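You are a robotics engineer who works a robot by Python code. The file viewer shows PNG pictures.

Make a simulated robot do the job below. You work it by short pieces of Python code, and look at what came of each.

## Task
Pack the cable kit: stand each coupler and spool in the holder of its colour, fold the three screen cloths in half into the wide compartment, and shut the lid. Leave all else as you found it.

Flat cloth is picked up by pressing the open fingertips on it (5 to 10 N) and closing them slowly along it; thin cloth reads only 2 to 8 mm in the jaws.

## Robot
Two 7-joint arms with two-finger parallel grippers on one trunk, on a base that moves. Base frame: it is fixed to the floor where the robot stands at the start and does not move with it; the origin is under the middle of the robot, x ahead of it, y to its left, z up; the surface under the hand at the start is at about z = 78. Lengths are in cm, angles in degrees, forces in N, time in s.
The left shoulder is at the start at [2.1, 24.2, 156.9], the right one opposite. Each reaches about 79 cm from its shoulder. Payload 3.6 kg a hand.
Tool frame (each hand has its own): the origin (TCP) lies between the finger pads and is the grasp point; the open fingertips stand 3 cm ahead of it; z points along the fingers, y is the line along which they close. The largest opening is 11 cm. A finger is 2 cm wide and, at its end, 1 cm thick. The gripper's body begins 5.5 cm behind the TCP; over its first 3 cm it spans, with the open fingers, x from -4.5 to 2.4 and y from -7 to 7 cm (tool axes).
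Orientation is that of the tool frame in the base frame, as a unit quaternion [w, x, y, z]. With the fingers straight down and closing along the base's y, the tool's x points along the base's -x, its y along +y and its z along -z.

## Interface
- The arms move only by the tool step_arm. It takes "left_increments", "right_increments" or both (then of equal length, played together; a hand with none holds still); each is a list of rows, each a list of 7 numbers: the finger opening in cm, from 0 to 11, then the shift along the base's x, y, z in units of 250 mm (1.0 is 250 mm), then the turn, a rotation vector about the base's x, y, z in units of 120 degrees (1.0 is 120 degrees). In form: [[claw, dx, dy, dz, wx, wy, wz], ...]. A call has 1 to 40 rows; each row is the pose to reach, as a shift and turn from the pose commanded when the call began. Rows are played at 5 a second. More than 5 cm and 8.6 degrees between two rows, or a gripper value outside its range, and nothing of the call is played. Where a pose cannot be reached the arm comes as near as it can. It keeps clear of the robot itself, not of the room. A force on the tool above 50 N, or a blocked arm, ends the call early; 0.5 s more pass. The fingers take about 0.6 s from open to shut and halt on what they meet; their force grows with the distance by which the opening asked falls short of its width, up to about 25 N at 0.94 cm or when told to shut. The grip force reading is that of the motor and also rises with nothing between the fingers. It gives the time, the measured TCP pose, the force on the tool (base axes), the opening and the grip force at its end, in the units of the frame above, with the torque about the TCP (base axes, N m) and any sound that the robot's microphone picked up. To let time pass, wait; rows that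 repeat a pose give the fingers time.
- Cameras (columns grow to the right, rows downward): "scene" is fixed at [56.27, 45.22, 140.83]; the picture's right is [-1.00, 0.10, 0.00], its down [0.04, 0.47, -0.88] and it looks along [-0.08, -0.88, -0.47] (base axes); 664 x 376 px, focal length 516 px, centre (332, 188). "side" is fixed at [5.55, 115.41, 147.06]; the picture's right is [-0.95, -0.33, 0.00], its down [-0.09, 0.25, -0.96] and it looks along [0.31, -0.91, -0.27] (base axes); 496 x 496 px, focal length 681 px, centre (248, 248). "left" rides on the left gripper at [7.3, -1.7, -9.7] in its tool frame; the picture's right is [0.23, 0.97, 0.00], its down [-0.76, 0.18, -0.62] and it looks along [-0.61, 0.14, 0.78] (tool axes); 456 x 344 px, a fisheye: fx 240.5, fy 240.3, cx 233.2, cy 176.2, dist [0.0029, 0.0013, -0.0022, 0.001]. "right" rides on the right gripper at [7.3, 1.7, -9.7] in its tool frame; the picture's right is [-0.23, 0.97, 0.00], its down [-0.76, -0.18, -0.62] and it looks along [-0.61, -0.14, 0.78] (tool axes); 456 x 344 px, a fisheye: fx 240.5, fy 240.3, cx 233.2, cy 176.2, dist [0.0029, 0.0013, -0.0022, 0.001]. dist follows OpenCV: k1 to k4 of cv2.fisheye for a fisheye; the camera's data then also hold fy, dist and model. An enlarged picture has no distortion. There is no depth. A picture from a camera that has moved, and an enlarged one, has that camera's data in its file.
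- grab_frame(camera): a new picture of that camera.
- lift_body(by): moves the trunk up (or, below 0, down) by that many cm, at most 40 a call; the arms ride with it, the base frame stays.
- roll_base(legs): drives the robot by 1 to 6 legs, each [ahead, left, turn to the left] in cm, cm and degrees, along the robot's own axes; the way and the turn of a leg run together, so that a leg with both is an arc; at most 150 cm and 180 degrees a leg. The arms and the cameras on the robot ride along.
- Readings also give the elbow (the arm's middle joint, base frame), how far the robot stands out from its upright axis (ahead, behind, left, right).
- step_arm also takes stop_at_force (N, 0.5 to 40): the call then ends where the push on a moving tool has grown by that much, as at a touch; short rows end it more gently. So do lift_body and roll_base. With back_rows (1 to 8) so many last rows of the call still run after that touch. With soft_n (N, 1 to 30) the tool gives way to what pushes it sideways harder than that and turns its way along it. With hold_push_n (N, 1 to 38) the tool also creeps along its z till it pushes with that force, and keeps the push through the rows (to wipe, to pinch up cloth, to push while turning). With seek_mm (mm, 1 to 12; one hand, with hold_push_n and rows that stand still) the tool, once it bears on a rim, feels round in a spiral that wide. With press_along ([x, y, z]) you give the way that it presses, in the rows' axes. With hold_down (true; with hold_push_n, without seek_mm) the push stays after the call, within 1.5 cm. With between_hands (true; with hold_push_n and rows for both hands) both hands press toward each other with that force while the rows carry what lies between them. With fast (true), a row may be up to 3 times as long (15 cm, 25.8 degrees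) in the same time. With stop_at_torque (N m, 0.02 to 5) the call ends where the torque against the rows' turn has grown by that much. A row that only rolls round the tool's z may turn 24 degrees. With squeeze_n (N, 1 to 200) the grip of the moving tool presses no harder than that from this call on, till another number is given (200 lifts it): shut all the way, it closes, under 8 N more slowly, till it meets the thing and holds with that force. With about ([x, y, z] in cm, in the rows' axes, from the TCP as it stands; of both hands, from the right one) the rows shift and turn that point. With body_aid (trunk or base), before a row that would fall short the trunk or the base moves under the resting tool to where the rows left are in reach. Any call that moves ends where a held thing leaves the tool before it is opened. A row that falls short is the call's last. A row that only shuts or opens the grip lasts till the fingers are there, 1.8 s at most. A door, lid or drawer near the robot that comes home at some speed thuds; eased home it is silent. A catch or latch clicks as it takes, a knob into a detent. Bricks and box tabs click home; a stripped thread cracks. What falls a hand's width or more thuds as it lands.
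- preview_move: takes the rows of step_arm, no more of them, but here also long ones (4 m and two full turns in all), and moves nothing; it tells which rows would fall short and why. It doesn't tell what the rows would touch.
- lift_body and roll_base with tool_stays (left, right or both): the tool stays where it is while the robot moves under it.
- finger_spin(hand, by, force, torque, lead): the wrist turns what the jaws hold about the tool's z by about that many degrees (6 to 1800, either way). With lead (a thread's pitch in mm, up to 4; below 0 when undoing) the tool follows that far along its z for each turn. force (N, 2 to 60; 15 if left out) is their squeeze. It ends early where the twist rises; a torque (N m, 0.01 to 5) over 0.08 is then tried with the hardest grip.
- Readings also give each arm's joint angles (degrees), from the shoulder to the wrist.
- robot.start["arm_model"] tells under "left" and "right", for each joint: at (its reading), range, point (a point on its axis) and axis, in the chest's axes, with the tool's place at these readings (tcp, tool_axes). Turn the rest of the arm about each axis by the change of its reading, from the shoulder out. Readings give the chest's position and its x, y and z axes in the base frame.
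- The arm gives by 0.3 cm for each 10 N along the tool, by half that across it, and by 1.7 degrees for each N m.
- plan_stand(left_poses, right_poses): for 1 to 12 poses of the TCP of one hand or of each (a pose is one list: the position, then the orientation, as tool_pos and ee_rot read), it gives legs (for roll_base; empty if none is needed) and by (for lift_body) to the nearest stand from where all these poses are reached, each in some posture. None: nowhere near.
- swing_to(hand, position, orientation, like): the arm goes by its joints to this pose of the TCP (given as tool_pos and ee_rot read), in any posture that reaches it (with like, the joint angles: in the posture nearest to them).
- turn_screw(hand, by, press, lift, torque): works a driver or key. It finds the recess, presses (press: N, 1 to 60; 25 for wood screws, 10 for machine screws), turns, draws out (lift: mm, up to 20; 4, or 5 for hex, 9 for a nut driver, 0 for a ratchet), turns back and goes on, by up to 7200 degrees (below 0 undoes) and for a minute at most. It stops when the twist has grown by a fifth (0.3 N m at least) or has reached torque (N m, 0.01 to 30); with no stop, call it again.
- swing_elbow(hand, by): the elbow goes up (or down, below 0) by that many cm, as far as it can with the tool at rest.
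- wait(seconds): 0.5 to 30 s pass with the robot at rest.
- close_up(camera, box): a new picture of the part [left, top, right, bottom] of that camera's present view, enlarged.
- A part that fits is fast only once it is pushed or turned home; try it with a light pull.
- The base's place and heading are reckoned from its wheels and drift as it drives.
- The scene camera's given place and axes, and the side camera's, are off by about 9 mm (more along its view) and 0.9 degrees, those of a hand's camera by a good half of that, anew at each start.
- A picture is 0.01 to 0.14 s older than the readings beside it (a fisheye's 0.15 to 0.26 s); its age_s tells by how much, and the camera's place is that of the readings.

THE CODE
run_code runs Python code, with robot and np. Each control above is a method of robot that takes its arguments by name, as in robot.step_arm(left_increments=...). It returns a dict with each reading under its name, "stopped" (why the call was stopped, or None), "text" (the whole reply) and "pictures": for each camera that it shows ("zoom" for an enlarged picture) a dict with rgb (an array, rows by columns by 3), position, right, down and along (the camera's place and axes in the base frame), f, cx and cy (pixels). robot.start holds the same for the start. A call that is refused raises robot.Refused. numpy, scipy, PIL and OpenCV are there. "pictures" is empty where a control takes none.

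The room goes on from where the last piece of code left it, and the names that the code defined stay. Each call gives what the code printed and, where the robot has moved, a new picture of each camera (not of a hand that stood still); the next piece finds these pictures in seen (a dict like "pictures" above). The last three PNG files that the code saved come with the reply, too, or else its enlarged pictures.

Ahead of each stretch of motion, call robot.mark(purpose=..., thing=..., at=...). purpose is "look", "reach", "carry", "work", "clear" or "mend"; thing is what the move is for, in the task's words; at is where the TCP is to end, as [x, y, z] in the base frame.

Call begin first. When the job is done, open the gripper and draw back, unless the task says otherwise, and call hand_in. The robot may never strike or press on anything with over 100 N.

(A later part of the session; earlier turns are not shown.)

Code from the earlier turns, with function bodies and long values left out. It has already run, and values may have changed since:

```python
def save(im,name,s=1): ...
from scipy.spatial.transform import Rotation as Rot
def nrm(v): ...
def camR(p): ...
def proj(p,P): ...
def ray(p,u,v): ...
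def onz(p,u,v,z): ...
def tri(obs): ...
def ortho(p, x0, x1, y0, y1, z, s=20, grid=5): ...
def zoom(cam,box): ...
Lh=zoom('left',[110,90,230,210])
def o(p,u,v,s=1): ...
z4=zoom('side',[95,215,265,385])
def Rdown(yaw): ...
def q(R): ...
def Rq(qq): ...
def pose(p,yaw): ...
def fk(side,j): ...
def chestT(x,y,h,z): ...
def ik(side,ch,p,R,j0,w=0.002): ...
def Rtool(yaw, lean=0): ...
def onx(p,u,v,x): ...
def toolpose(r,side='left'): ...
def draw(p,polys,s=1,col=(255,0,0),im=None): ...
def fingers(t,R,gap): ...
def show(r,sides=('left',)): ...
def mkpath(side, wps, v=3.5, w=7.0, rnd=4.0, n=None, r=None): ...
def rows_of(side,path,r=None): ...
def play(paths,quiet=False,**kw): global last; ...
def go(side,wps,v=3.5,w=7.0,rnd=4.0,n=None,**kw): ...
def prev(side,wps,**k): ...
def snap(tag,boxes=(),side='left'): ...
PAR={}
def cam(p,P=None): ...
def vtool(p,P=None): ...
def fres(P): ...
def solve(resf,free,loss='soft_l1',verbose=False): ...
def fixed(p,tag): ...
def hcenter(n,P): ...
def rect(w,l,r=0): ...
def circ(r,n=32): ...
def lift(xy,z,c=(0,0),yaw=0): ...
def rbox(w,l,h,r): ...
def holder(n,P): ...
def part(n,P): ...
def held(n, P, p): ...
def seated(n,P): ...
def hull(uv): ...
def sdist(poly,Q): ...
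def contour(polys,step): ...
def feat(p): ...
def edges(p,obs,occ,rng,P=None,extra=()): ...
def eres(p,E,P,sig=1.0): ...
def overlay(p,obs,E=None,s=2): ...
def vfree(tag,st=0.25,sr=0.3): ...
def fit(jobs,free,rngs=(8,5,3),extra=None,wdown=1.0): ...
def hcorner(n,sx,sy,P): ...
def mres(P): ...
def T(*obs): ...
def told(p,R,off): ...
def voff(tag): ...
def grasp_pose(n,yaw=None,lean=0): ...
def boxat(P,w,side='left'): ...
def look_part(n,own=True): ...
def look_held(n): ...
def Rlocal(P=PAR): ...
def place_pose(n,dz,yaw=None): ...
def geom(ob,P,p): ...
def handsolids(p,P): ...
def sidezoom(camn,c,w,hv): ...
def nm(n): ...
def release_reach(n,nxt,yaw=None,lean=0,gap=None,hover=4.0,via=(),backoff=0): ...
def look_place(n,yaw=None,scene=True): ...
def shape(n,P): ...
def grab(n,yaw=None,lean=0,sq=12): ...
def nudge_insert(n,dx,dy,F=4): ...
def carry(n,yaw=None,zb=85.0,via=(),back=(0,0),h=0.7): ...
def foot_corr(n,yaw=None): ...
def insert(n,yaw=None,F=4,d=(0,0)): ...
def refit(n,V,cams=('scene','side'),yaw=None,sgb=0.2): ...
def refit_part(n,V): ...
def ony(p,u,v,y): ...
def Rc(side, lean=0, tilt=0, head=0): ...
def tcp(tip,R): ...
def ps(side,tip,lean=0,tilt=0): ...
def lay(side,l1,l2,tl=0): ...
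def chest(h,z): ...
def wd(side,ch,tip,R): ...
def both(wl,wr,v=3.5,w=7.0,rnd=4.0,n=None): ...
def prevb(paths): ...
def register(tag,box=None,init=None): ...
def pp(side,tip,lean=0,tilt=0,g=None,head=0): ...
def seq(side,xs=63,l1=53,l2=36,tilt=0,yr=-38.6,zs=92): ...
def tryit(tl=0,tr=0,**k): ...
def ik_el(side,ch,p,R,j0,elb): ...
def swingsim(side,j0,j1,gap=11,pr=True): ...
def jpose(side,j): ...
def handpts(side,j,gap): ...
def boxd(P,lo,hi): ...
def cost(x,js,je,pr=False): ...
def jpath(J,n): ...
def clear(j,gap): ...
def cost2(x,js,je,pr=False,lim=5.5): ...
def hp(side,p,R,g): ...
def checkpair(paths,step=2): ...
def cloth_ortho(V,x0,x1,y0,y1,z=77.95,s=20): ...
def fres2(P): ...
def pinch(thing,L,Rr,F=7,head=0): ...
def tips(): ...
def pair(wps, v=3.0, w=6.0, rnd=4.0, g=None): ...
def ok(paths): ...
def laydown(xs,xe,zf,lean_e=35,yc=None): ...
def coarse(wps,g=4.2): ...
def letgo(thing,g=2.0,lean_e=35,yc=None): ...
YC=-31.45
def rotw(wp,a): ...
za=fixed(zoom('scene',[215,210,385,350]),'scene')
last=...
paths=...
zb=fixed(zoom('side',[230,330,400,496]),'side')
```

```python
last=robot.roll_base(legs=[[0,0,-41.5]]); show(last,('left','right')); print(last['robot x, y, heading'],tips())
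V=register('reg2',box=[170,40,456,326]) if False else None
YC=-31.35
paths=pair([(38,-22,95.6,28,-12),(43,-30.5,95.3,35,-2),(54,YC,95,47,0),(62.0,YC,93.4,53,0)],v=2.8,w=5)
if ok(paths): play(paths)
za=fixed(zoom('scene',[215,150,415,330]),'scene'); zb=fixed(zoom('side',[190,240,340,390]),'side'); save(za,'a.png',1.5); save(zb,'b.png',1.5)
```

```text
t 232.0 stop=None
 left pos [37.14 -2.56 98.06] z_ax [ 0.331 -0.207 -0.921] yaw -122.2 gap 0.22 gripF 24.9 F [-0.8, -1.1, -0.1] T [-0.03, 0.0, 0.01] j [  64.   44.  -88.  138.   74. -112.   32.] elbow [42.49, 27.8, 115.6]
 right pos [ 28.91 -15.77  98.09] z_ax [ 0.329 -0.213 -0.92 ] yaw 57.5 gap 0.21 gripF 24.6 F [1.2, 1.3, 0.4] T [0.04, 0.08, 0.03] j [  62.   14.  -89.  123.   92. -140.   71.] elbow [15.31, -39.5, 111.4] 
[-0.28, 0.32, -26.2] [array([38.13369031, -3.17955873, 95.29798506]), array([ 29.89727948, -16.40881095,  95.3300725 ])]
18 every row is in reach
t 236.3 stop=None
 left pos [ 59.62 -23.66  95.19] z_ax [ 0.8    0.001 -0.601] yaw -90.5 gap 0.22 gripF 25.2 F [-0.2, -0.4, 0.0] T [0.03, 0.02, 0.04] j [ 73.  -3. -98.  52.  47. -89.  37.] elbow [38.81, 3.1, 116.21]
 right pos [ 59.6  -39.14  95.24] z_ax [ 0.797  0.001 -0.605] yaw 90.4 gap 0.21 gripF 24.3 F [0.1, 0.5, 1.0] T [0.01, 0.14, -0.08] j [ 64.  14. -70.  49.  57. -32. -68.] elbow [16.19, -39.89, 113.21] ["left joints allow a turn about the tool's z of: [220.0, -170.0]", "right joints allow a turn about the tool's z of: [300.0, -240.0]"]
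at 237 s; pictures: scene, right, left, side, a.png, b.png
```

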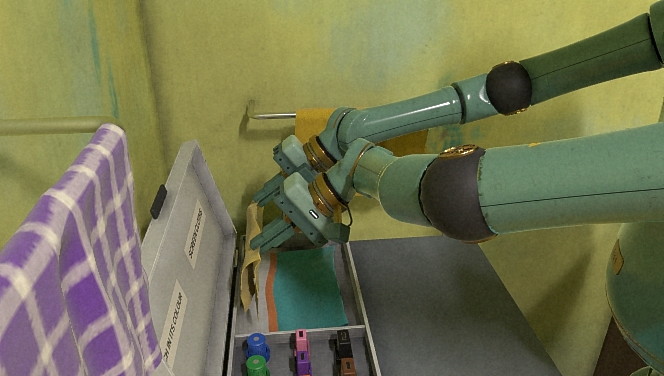

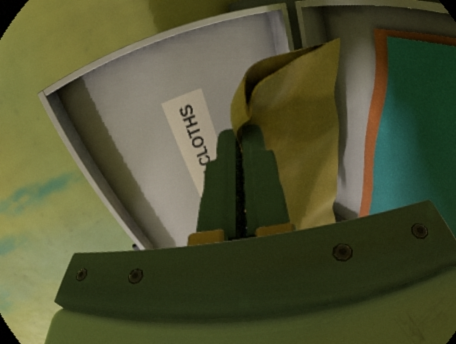

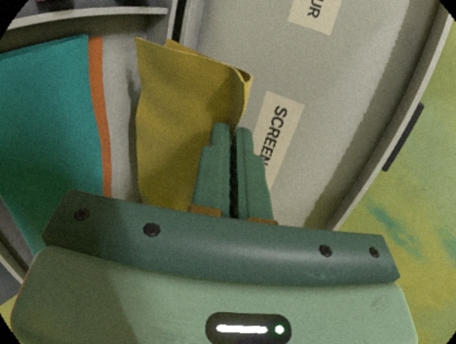

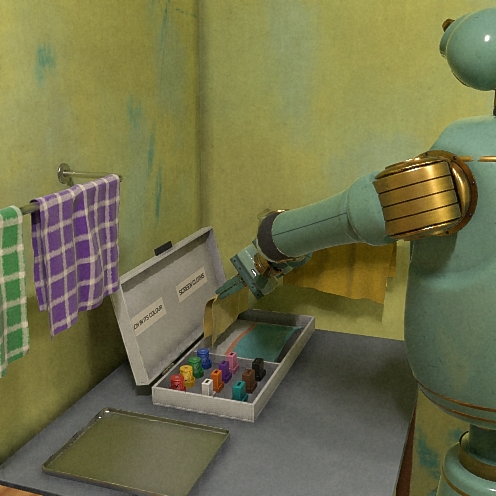

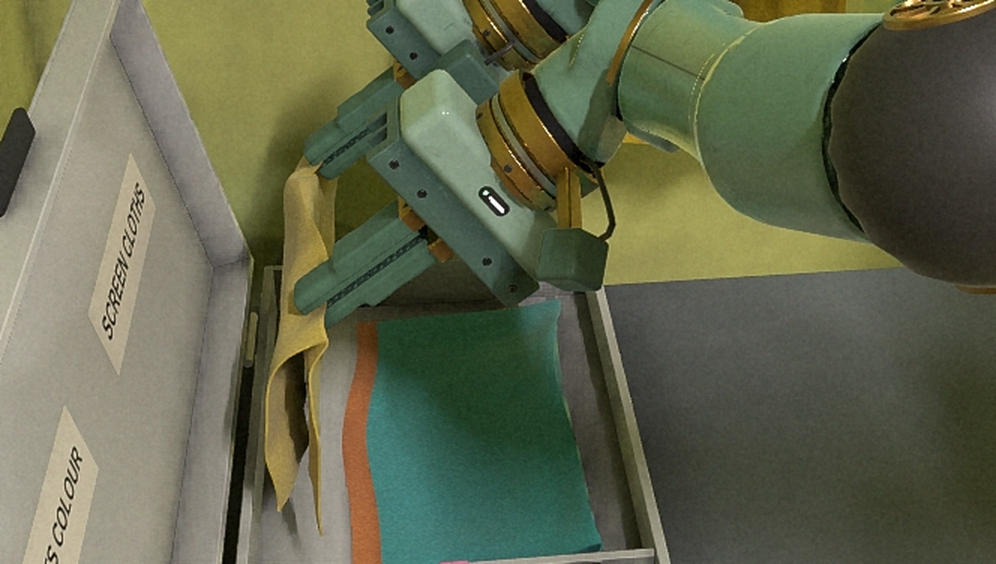

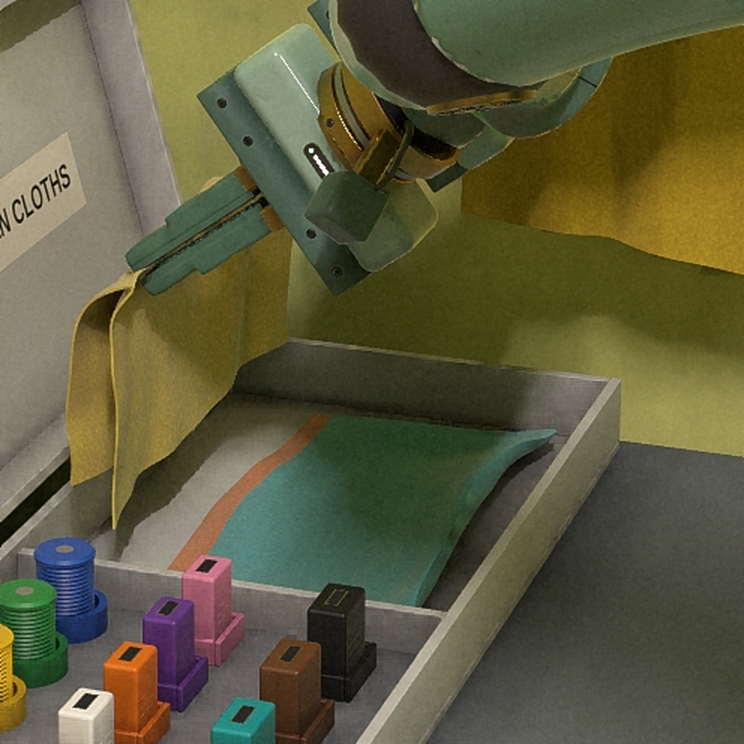

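```python
VL=snap('c3l3',[],side='left'); VR=snap('c3r3',[[200,10,370,180]],side='right')
print('near L',*T(o(za,321,535,1.5),o(zb,114,529,1.5),o(VL[0],136,38)),'far L',*T(o(za,280,511,1.5),o(zb,73,486,1.5)))
print('near R',onx(cam(VR[0]),339,38,62.4).round(1),onz(cam(VR[0]),339,38,81.8).round(1))
im=VR[1]['rgb'].astype(float); save(np.clip(255*(im/255)**0.65*1.15,0,255).astype(np.uint8),'a.png',2)
```

```text
near L [ 62.35 -19.54  81.75] [0.19, 0.17, 0.35] far L [ 64.15 -19.23  83.65] [0.01, 0.01]
near R [ 62.4 -42.9  81.6] [ 62.3 -42.9  81.8]
at 240 s; pictures: a.png
```

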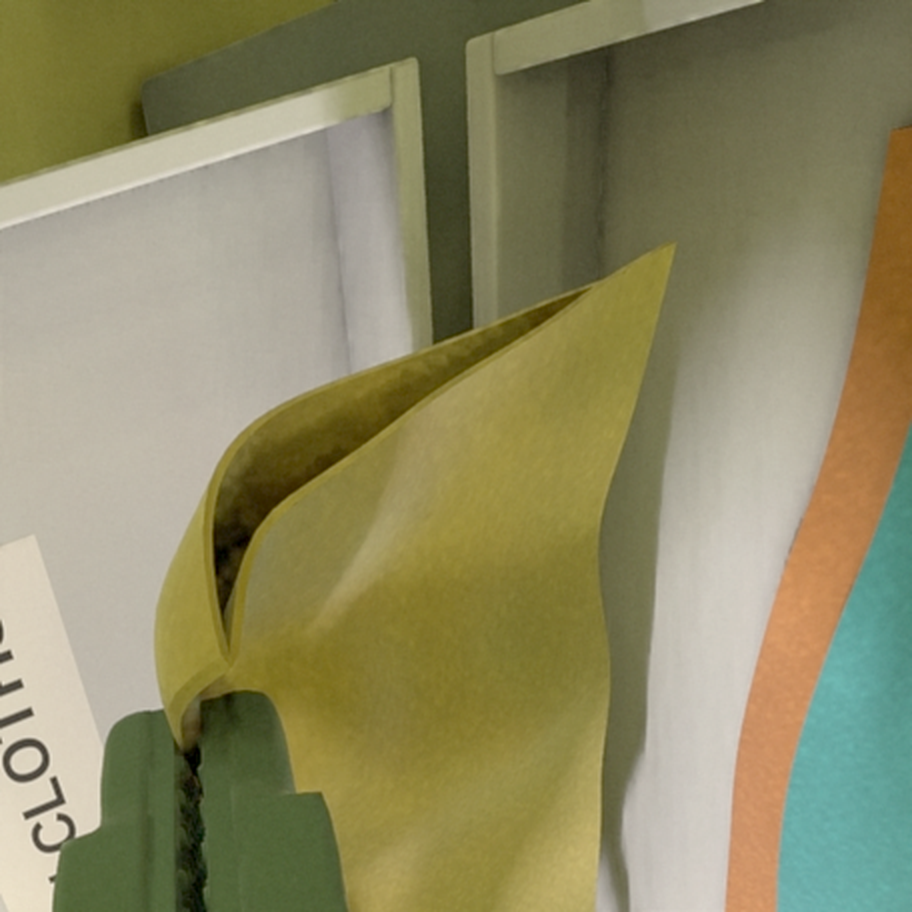

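```python
YC=-31.6
paths=laydown(62.0,51.4,79.1,lean_e=35)
if ok(paths): play(paths)
za=fixed(zoom('scene',[215,190,415,350]),'scene'); zb=fixed(zoom('side',[190,270,330,410]),'side'); save(za,'a.png',1.5); save(zb,'b.png',1.5); save(zoom('right',[140,20,300,180]),'c.png',1.5)
```

```text
12 every row is in reach
t 246.3 stop=None
 left pos [ 49.69 -23.85  83.73] z_ax [ 0.576 -0.    -0.818] yaw -89.8 gap 0.22 gripF 25.4 F [0.0, 0.0, 0.0] T [-0.02, -0.02, -0.01] j [ 62.  -7. -97.  48.  53. -84.  36.] elbow [35.0, 2.28, 111.31]
 right pos [ 49.65 -39.34  83.69] z_ax [ 0.575  0.002 -0.818] yaw 89.8 gap 0.21 gripF 24.5 F [0.3, 0.8, 0.5] T [-0.03, 0.05, -0.07] j [ 55.  20. -73.  57.  60. -44. -63.] elbow [11.7, -41.59, 109.5] ["left joints allow a turn about the tool's z of: [210.0, -160.0]", "right joints allow a turn about the tool's z of: [280.0, -150.0]"]
at 246 s; pictures: scene, right, left, side, a.png, b.png, c.png
```

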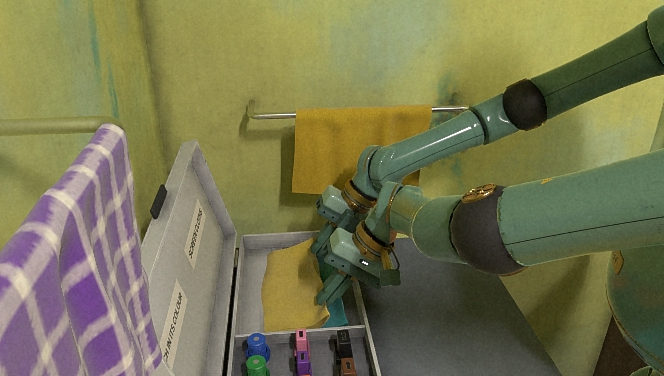

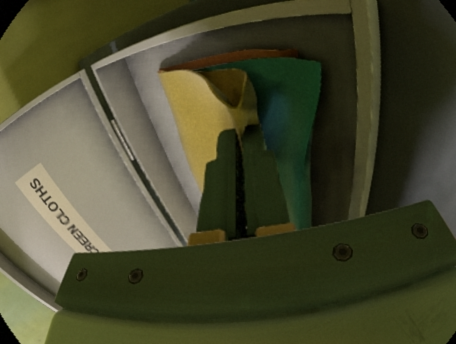

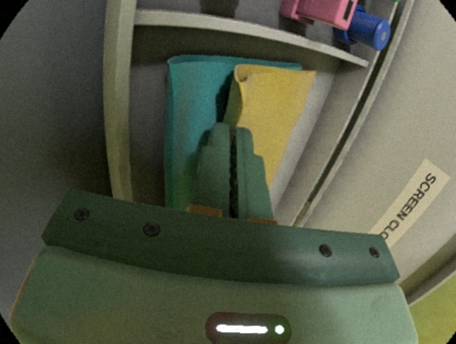

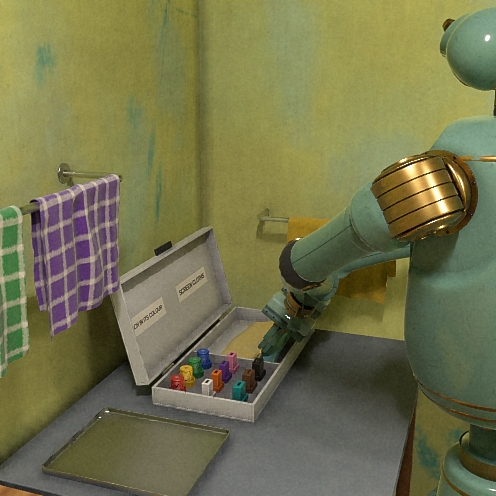

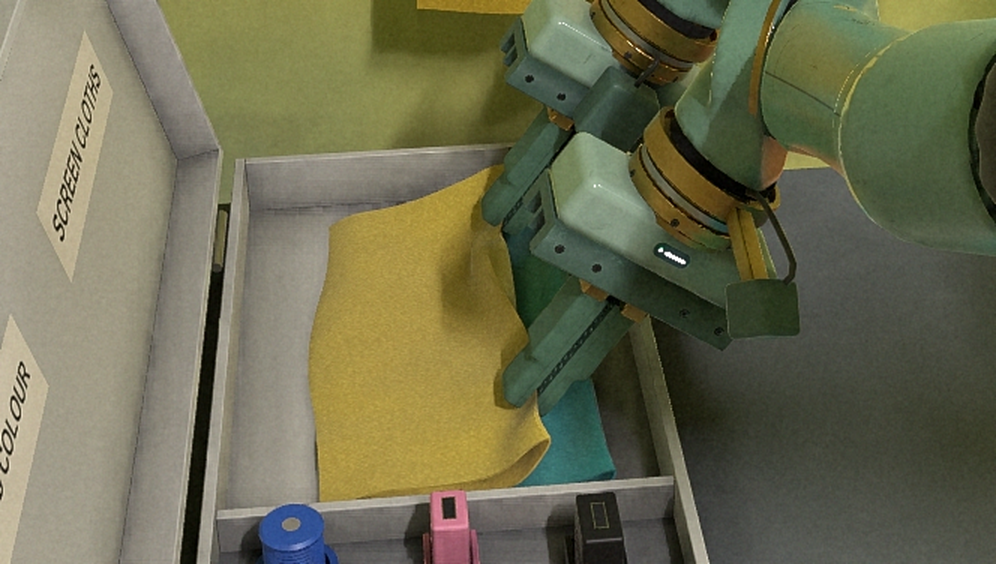

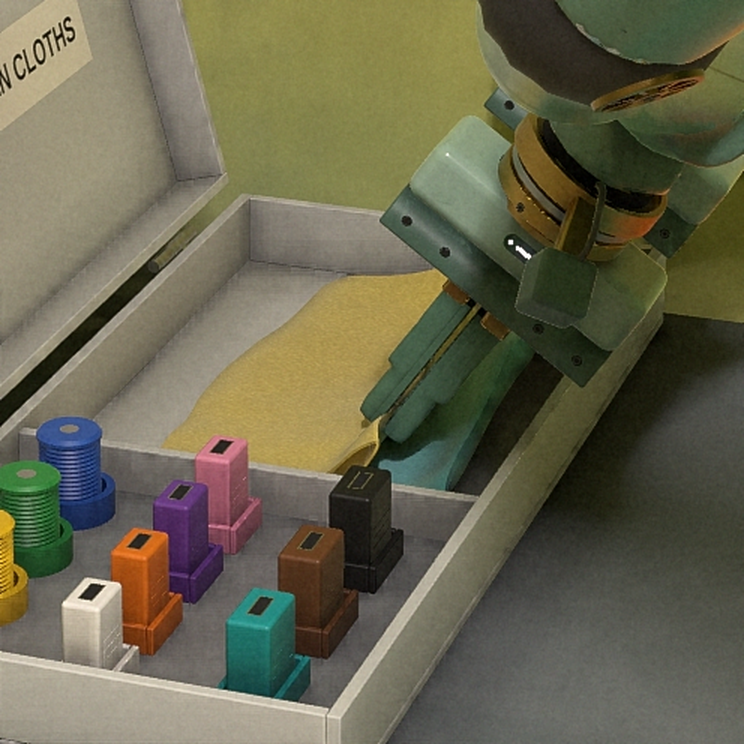

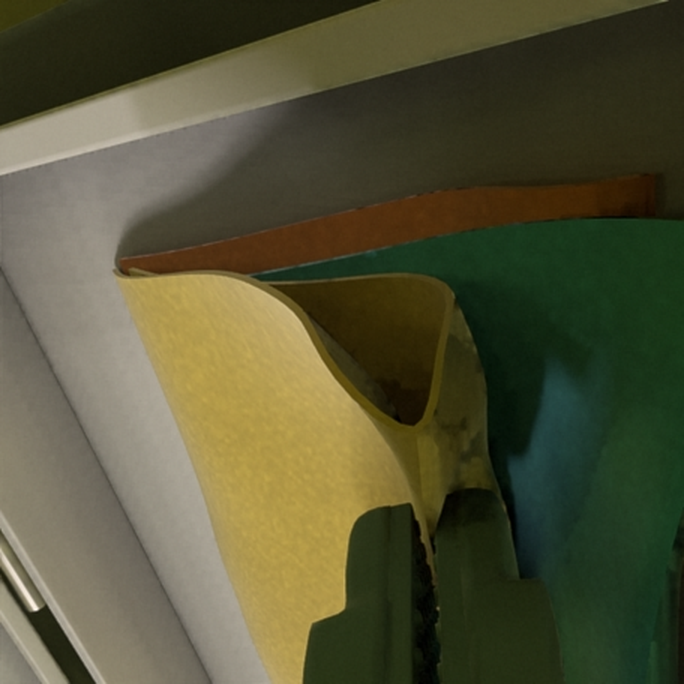

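```python
paths=pair([(50.3,YC,81.55,42)],v=1.0,w=3)
if ok(paths): play(paths,quiet=True); letgo('yellow screen cloth',lean_e=42)
za=fixed(zoom('scene',[215,210,385,350]),'scene'); zb=fixed(zoom('side',[190,280,320,410]),'side'); save(za,'a.png',1.5); save(zb,'b.png',1.5); save(zoom('right',[120,0,300,180]),'c.png',1.5)
```

```text
5 every row is in reach
6 every row is in reach
t 250.1 stop=None
 left pos [ 44.12 -23.89  90.08] z_ax [ 0.575  0.001 -0.818] yaw -89.8 gap 2.02 gripF 0.0 F [-0.1, -0.1, 0.0] T [0.01, -0.02, 0.0] j [  64.   -2.  -92.   72.   62. -108.   51.] elbow [37.0, 4.1, 111.99]
 right pos [ 44.05 -39.3   90.14] z_ax [ 0.576  0.004 -0.818] yaw 89.9 gap 2.01 gripF 0.1 F [0.2, 0.6, 0.4] T [-0.04, 0.05, -0.06] j [ 54.  35. -70.  86.  58. -59. -47.] elbow [5.71, -47.2, 110.91] ["left joints allow a turn about the tool's z of: [230.0, -150.0]", "right joints allow a turn about the tool's z of: [260.0, -180.0]"]
at 250 s; pictures: scene, right, left, side, a.png, b.png, c.png
```

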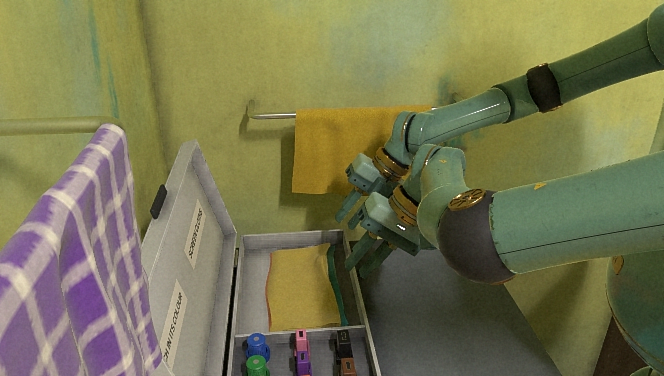

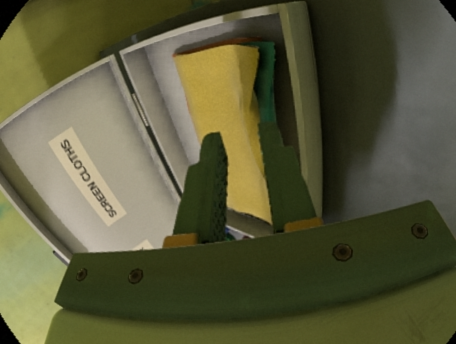

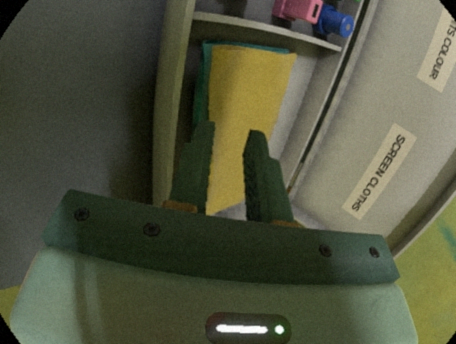

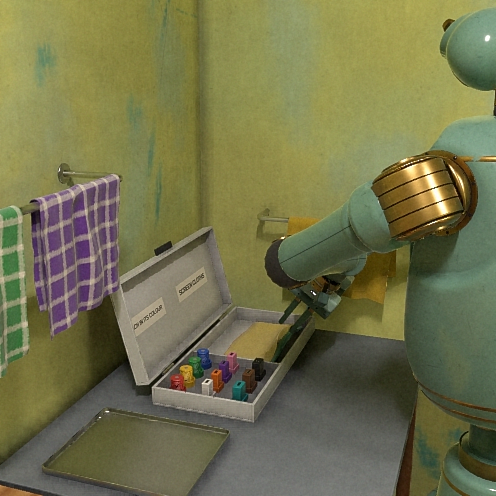

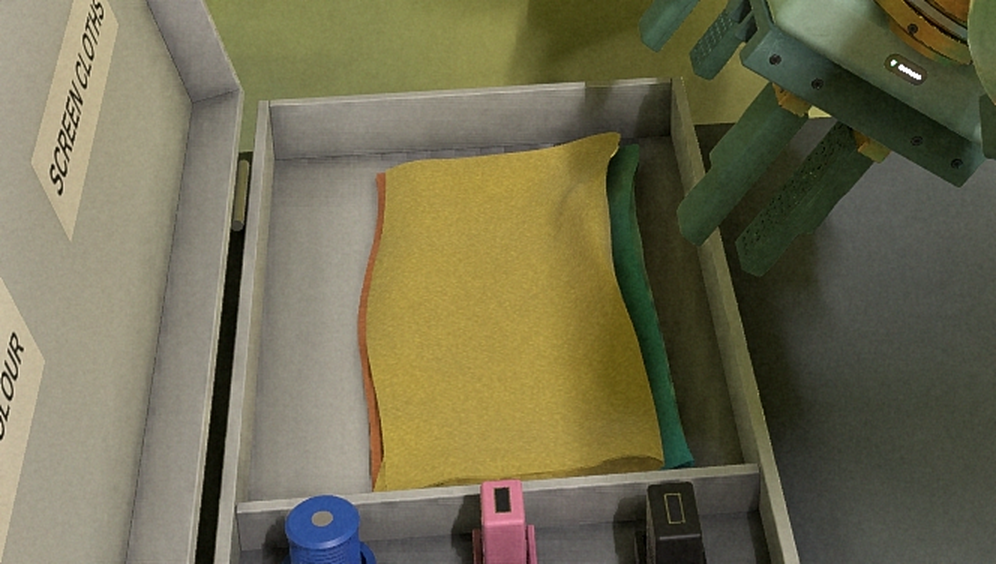

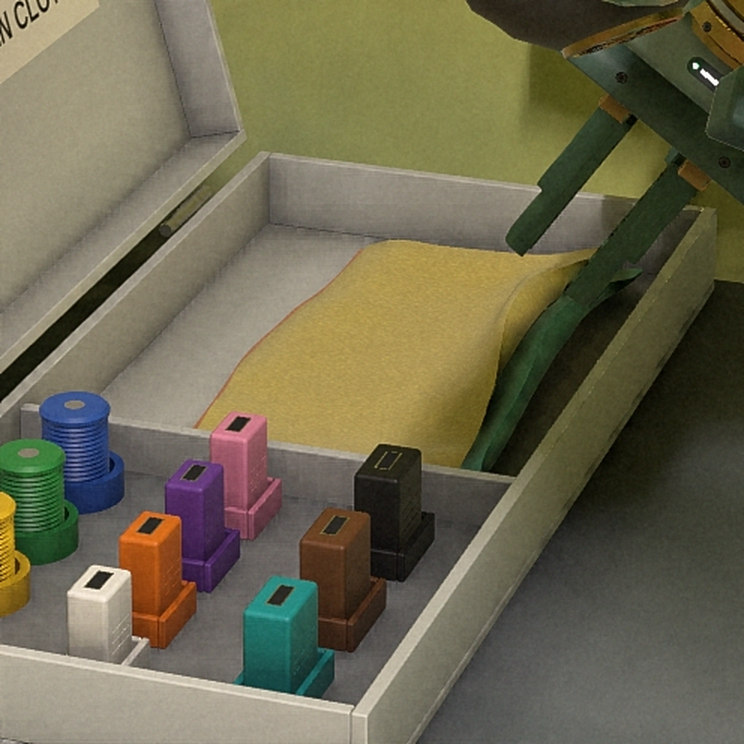

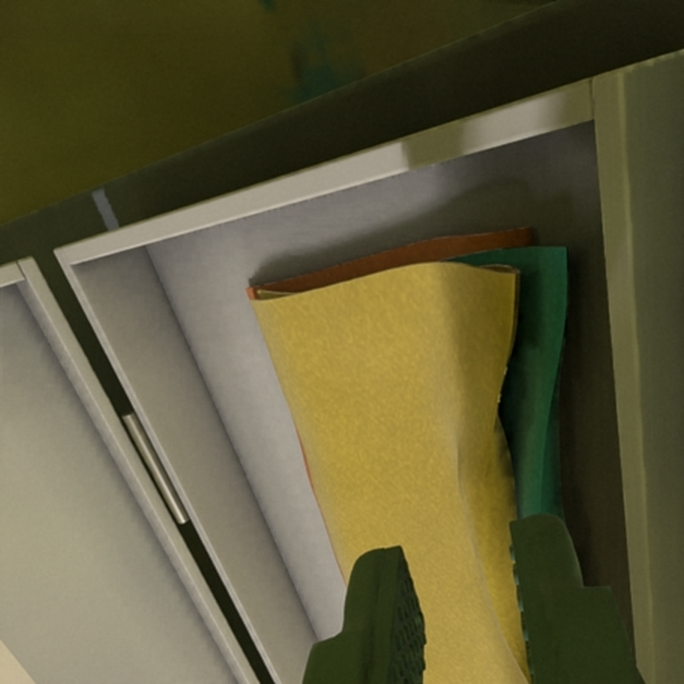

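```python
zt1=fixed(zoom('side',[140,225,224,309]),'side'); zt2=fixed(zoom('scene',[115,135,227,235]),'scene'); zh=fixed(zoom('side',[105,270,229,394]),'side')
save(zt1,'a.png',2); save(zt2,'b.png',2); save(zh,'c.png',2)
print('hinge L end',*T(o(z4,397,927,2),o(Lh,573,767,2)),'R end',*T(o(z4,459,868,2),o(Lh,423,747,2)))
```

```text
hinge L end [66.73 -2.84 81.69] [0.01, 0.01] R end [66.75 -7.94 81.81] [0.07, 0.07]
at 250 s; pictures: a.png, b.png, c.png
```

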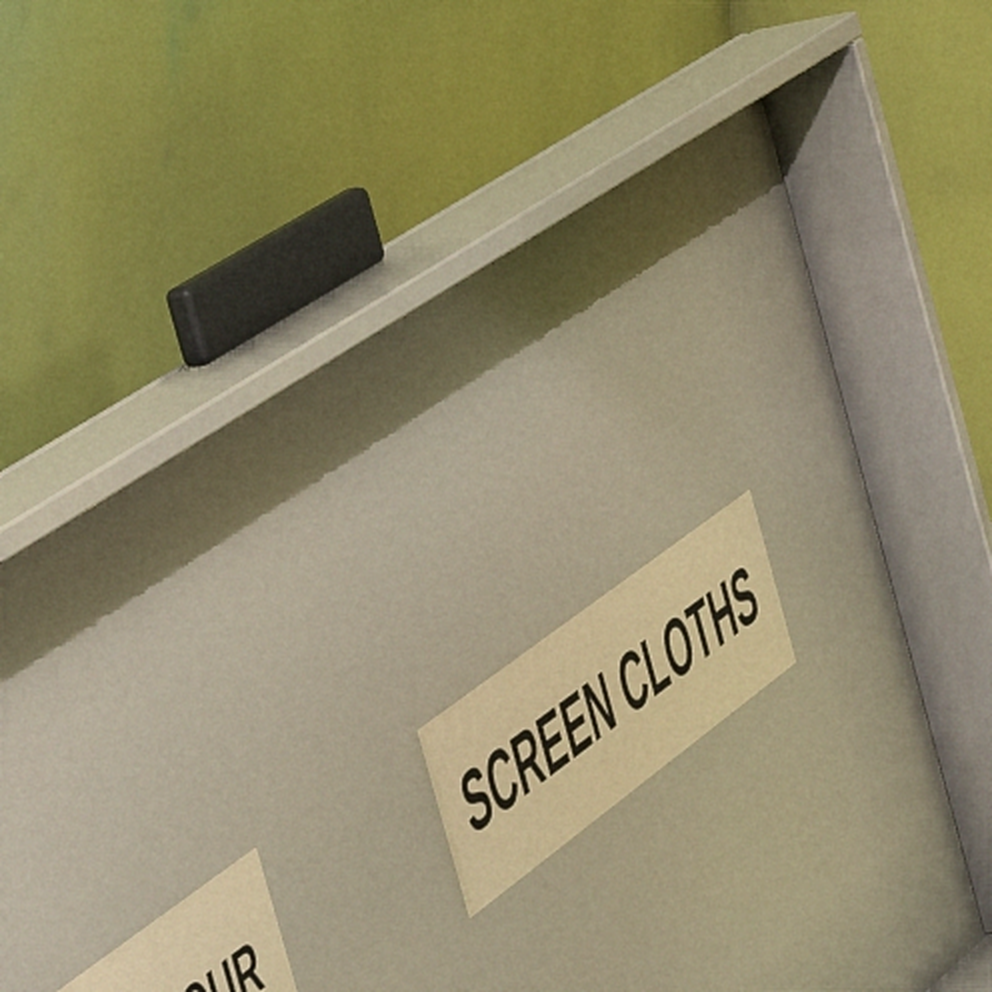

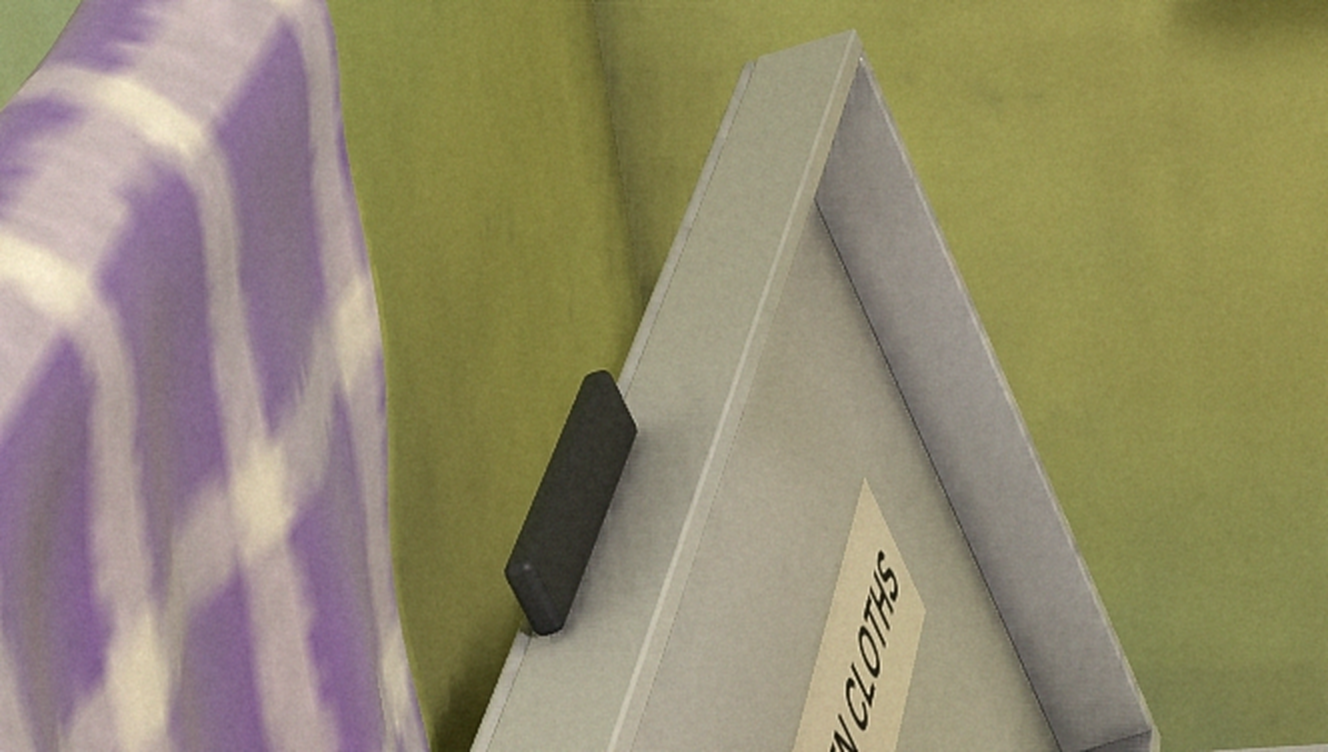

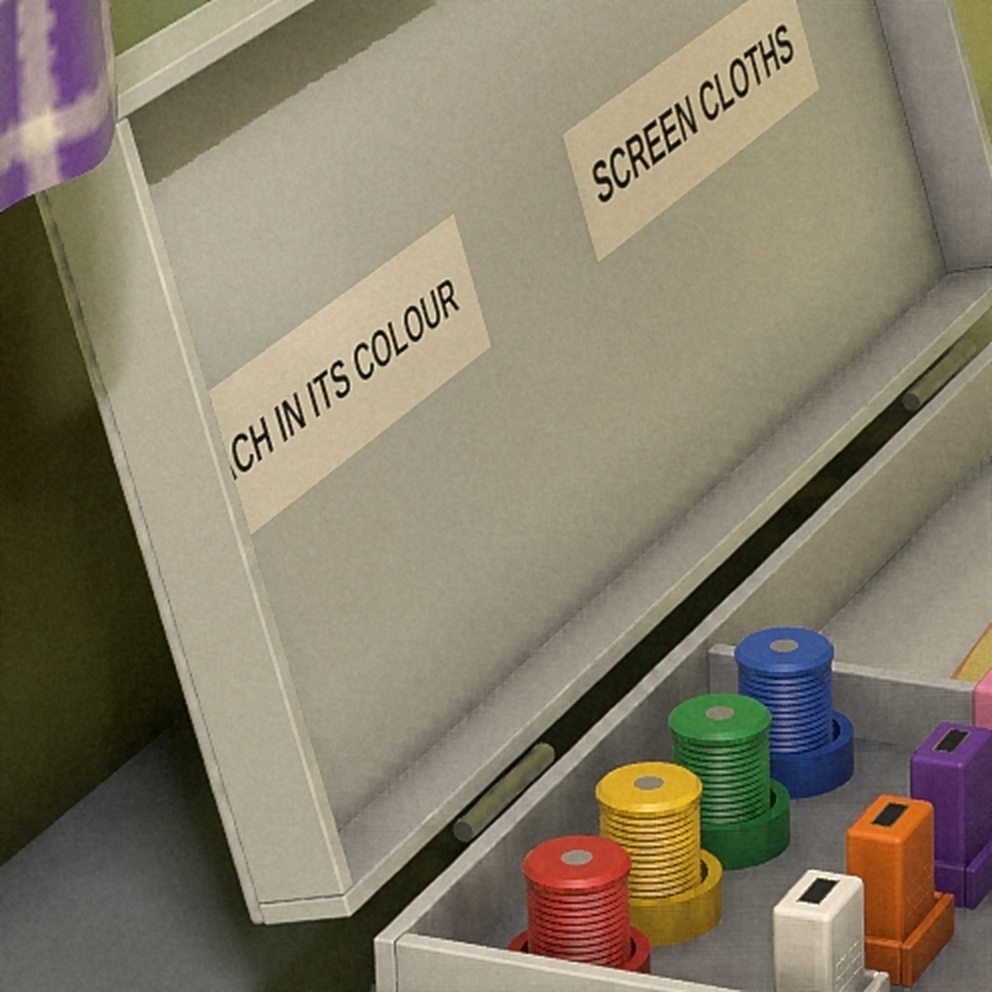

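```python
for k,a,b in (('tab R top front',(363,188),(608,371)),('tab R base front',(384,258),(637,430)),('tab L top front',(187,291),(530,563)),('tab L top back',(166,293),(506,572)),('tab L base front',(205,363),(561,630)),('lid TR front',(855,13),(855,30)),('lid TR back',(742,35),(745,63))):
    print(k,*T(o(zt1,*a,2),o(zt2,*b,2)))
cz=cam(zh)
for k,uv in (('lid L bottom front',(351,917)),('lid L bottom back',(255,922)),('lid L top front in',(121,120)),('case BL top',(376,933))): print(k,ony(cz,uv[0]/2,uv[1]/2,3.15).round(2))
print('back wall',T(o(zt1,738,30,2),o(zt2,600,60,2)), onz(cz,100/2,790/2,77.8).round(1))
```

```text
tab R top front [ 75.05 -25.01 104.5 ] [0.0, 0.0]
tab R base front [ 74.74 -25.26 103.01] [0.01, 0.01]
tab L top front [ 75.05 -17.42 104.4 ] [0.02, 0.02]
tab L top back [ 75.44 -17.25 104.35] [0.0, 0.0]
tab L base front [ 74.69 -17.34 103.01] [0.01, 0.01]
lid TR front [ 73.04 -45.62 103.46] [0.03, 0.03]
lid TR back [ 75.82 -45.64 102.69] [0.05, 0.05]
lid L bottom front [66.89  3.15 82.  ]
lid L bottom back [69.69  3.15 81.36]
lid L top front in [ 72.43   3.15 102.83]
case BL top [66.19  3.15 81.67]
back wall (array([ 81.82, -57.77,  98.78]), [0.86, 0.86]) [81.3 -8.6 77.8]
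at 250 s; pictures: none, as the robot has not moved
```

```python
HG=np.array([66.87,-21.2,81.7]); HY=0.5
def lidpt(a,u,n,y=0):
    r=np.radians(a); U=np.array([-np.cos(r),0,np.sin(r)]); N=np.array([np.sin(r),0,np.cos(r)])
    return HG+Rot.from_euler('z',HY,degrees=True).apply(u*U+n*N+[0,y,0])
def lidpose(a,u=23.8,n=2.2,back=0.0):
    down=np.interp(a,[0,105],[36,66]); R=Rtool(HY,90-down)
    return lidpt(a,u,n)-R.apply([0,0,2.55+back]),R
print(lidpt(105,24.13,2.2),lidpt(0,24.13,2.2))
def rotp(p,R,a):
    Rz=Rot.from_euler('z',a,degrees=True); c=np.array([-0.3,0.3,0]); return Rz.apply(p-c)+c,Rz*R
park=(np.array([24.,-34,95]),Rc('right',18,0,-5))
for turn in (-22,-29):
    L=[(np.array([46.,-8,100]),Rtool(-25,30),8)]+[rotp(*lidpose(105,back=4),-turn)+(10,)]+[rotp(*lidpose(a),-turn)+(8,) for a in (105,90,75,60,45,30,15,0)]
    prevb({'left':L,'right':[park+(2,)]*len(L)})
```

```text
[ 75.24002166 -21.12695593 104.43838829] [ 42.7409188 -21.4105713  83.9      ]
every row is in reach
every row is in reach
at 250 s; pictures: scene, side
```

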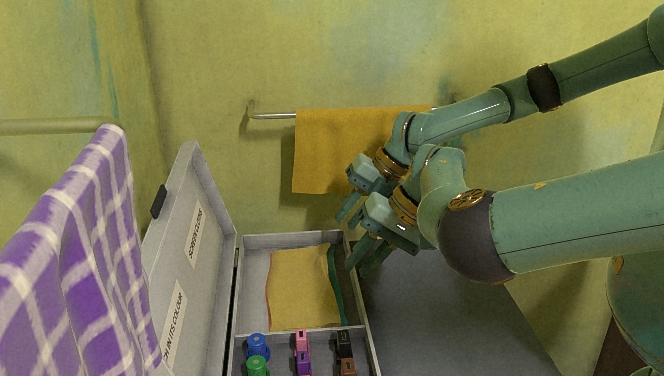

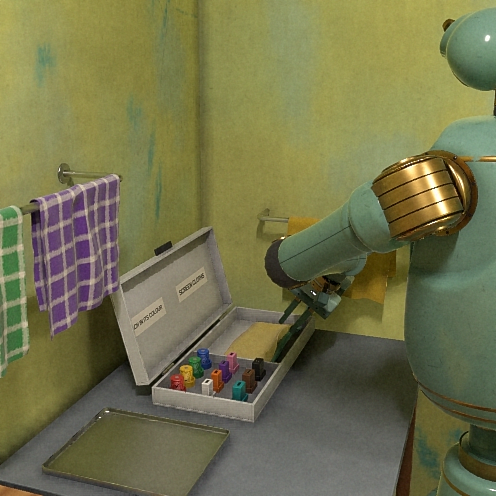

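```python
robot.mark(purpose='reach',thing='lid',at=[float(a) for a in lidpose(105)[0]])
paths=both([([47,-20,97],Rtool(-55,18),5),([54,-19,104],Rtool(HY,26),10)],[([33,-37,94],Rc('right',27),2.0),(park[0],park[1],2.0)],v=3.3,w=6.8)
checkpair(paths)
if ok(paths):
    play(paths)
    print(last['stands out'])
```

```text
[ 45. -23.  91.] [ 42. -39.  91.] gap 6.9 zmin 87.4 87.0 ymin -48.8
[ 45. -22.  93.] [ 40. -38.  92.] gap 7.4 zmin 89.2 87.8 ymin -48.3
[ 46. -21.  95.] [ 38. -38.  92.] gap 6.6 zmin 91.2 88.7 ymin -47.8
[ 47. -20.  97.] [ 35. -37.  93.] gap 9.3 zmin 93.5 89.5 ymin -47.2
[ 49. -20.  98.] [ 33. -37.  94.] gap 12.4 zmin 95.2 90.2 ymin -46.6
[ 50. -20. 100.] [ 30. -36.  94.] gap 13.5 zmin 96.8 90.7 ymin -45.8
[ 52. -19. 102.] [ 28. -35.  95.] gap 14.7 zmin 98.4 91.0 ymin -44.9
[ 53. -19. 103.] [ 25. -34.  95.] gap 14.7 zmin 100.1 91.3 ymin -43.9
[ 54. -19. 104.] [ 24. -34.  95.] gap 15.4 zmin 100.9 91.5 ymin -43.5
18 every row is in reach
t 254.0 stop=None
 left pos [ 53.98 -18.94 104.  ] z_ax [ 0.439  0.008 -0.899] yaw 0.2 gap 9.84 gripF 0.0 F [-0.1, -0.1, 0.0] T [0.01, -0.02, 0.0] j [  73.   11.  -71.   80.   83. -123.  128.] elbow [42.69, 9.5, 117.5]
 right pos [ 23.99 -33.99  94.95] z_ax [ 0.305 -0.03  -0.952] yaw 85.5 gap 2.01 gripF 0.0 F [0.0, 0.2, 0.3] T [-0.01, 0.02, -0.02] j [ 51.  56. -74. 131.  73. -94. -10.] elbow [-3.8, -52.19, 114.9] ["left joints allow a turn about the tool's z of: [300.0, -40.0]", "right joints allow a turn about the tool's z of: [190.0, -170.0]"]
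[61.0, 31.0, 34.0, 55.0]
at 254 s; pictures: scene, right, left, side
```

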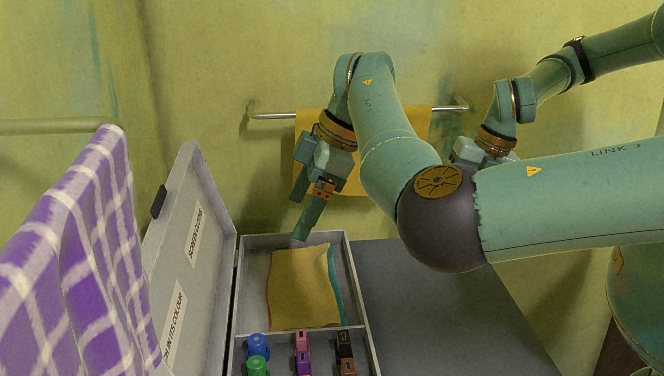

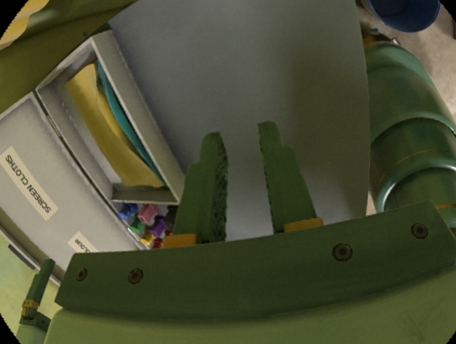

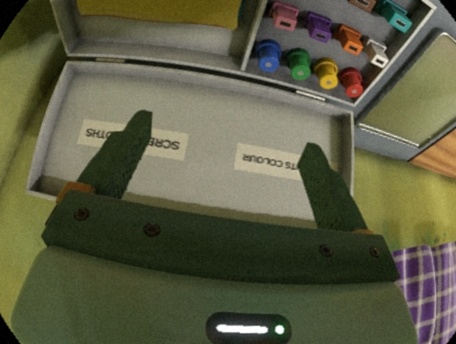

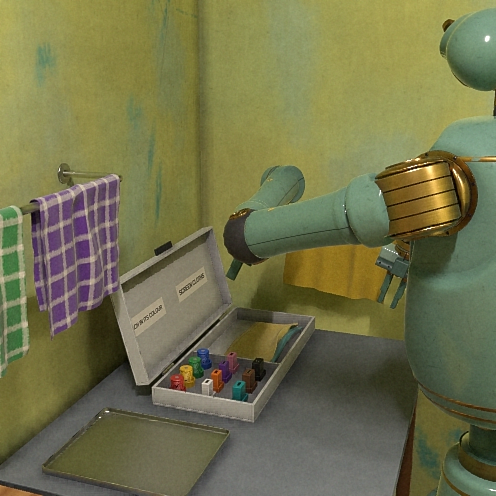

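```python
last=robot.roll_base(legs=[[0,0,-24]],tool_stays='left'); show(last,('left','right')); print(last['robot x, y, heading'])
V=register('reg3',box=[235,0,425,150])
L=[lidpose(105,back=4)+(10,)]+[lidpose(a)+(8,) for a in (105,90,75,60,45,30,15,0)]
print(robot.preview_move(left_increments=rows_of('left',L))['text'])
```

```text
t 257.8 stop=None
 left pos [ 53.98 -18.77 104.02] z_ax [ 0.439  0.006 -0.899] yaw 0.6 gap 9.84 gripF 0.1 F [-0.4, -0.2, 0.2] T [0.03, -0.04, 0.01] j [  69.   48.  -70.  109.   96. -130.  150.] elbow [51.5, 9.42, 118.98]
 right pos [  8.26 -40.76  94.95] z_ax [ 0.266 -0.149 -0.952] yaw 61.7 gap 2.01 gripF 0.1 F [0.2, 0.1, 0.1] T [0.0, 0.03, -0.02] j [ 51.  56. -74. 131.  73. -94. -10.] elbow [-24.5, -46.31, 114.89] 
[0.09, 0.04, -49.8]
fit [(771, 0.48)]
[-0.12 -0.13 -0.06 -0.3  -0.    0.23]
every row is in reach
at 258 s; pictures: scene, right, side, a.png
```

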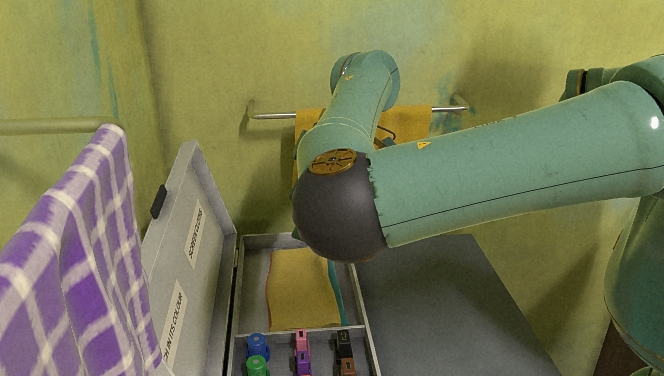

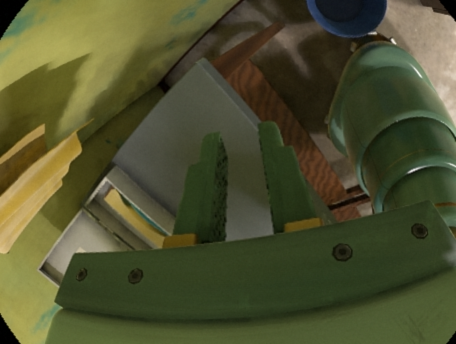

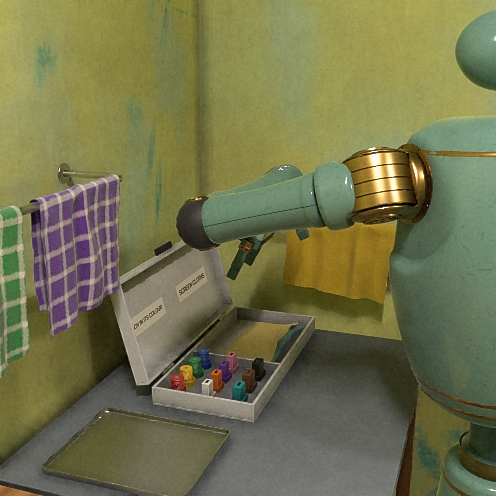

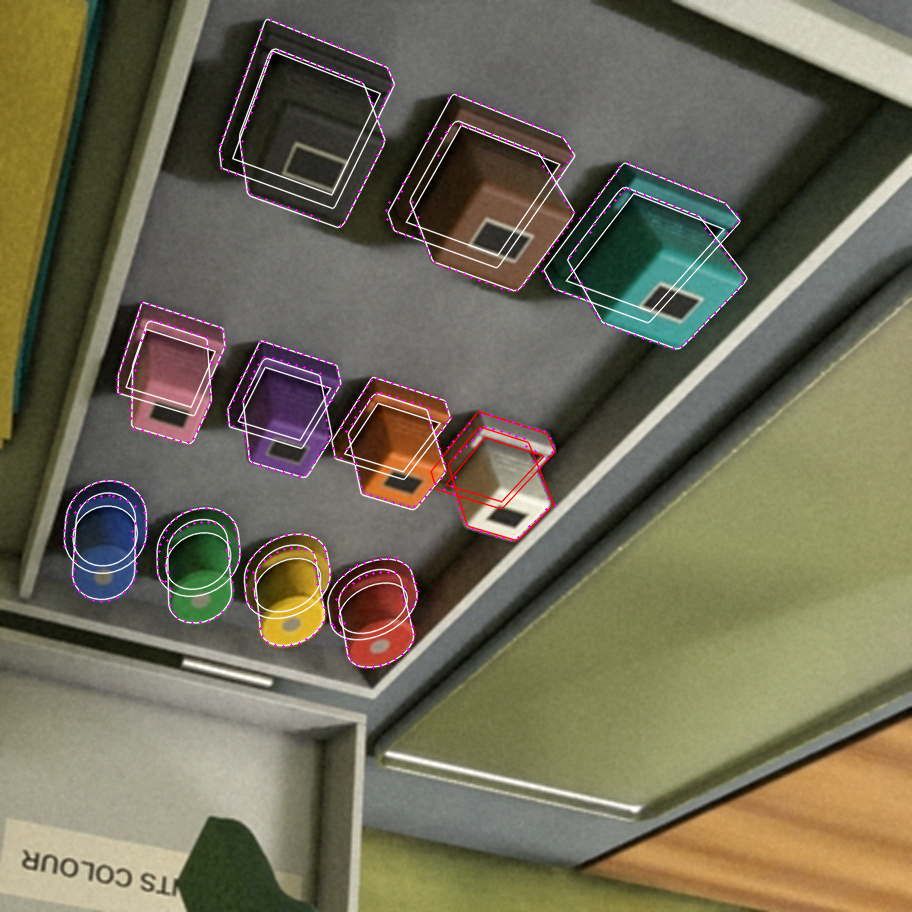

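```python
OL=np.array([-0.12,-0.1,-0.06,0,0,0.2])
p,R=told(*lidpose(105,back=2.2),OL)
go('left',[(p-R.apply([0,0,3])+[-3,0,-0.5],R,10),(p,R,10)],v=3.0,rnd=3)
V=snap('tab',[[120,40,350,270]])
def tabpolys(a):
    return [[lidpt(a,u,n,y) for u,y in ((22.6,4),(24.13,4),(24.13,-4),(22.6,-4))] for n in (1.95,2.45)]+[[lidpt(a,22.6,n,y) for y in (-10,10)] for n in (0,2.95)]
for i in range(6): PAR['tab_%d'%i]=OL[i]
save(draw(cam(V[1]),tabpolys(105),2),'a.png')
zt1=fixed(zoom('side',[125,205,209,289]),'side'); zt2=fixed(zoom('scene',[115,145,227,235]),'scene')
t,R=vtool(V[1])
save(draw(cam(zt1),fingers(t,R,last['left_finger_gap'])+tabpolys(105),1.5),'b.png'); save(draw(cam(zt2),fingers(t,R,last['left_finger_gap'])+tabpolys(105),1.5),'c.png')
```

```text
t 260.2 stop=None
 left pos [ 73.35 -21.   108.54] z_ax [ 0.409  0.005 -0.913] yaw 0.3 gap 9.84 gripF 0.0 F [-0.6, 0.2, 0.0] T [-0.02, -0.08, -0.01] j [  78.   38.  -59.   59.   81. -110.   99.] elbow [51.21, 3.68, 121.81] ["left joints allow a turn about the tool's z of: [270.0, -70.0]"]
at 260 s; pictures: scene, left, side, a.png, b.png, c.png
```

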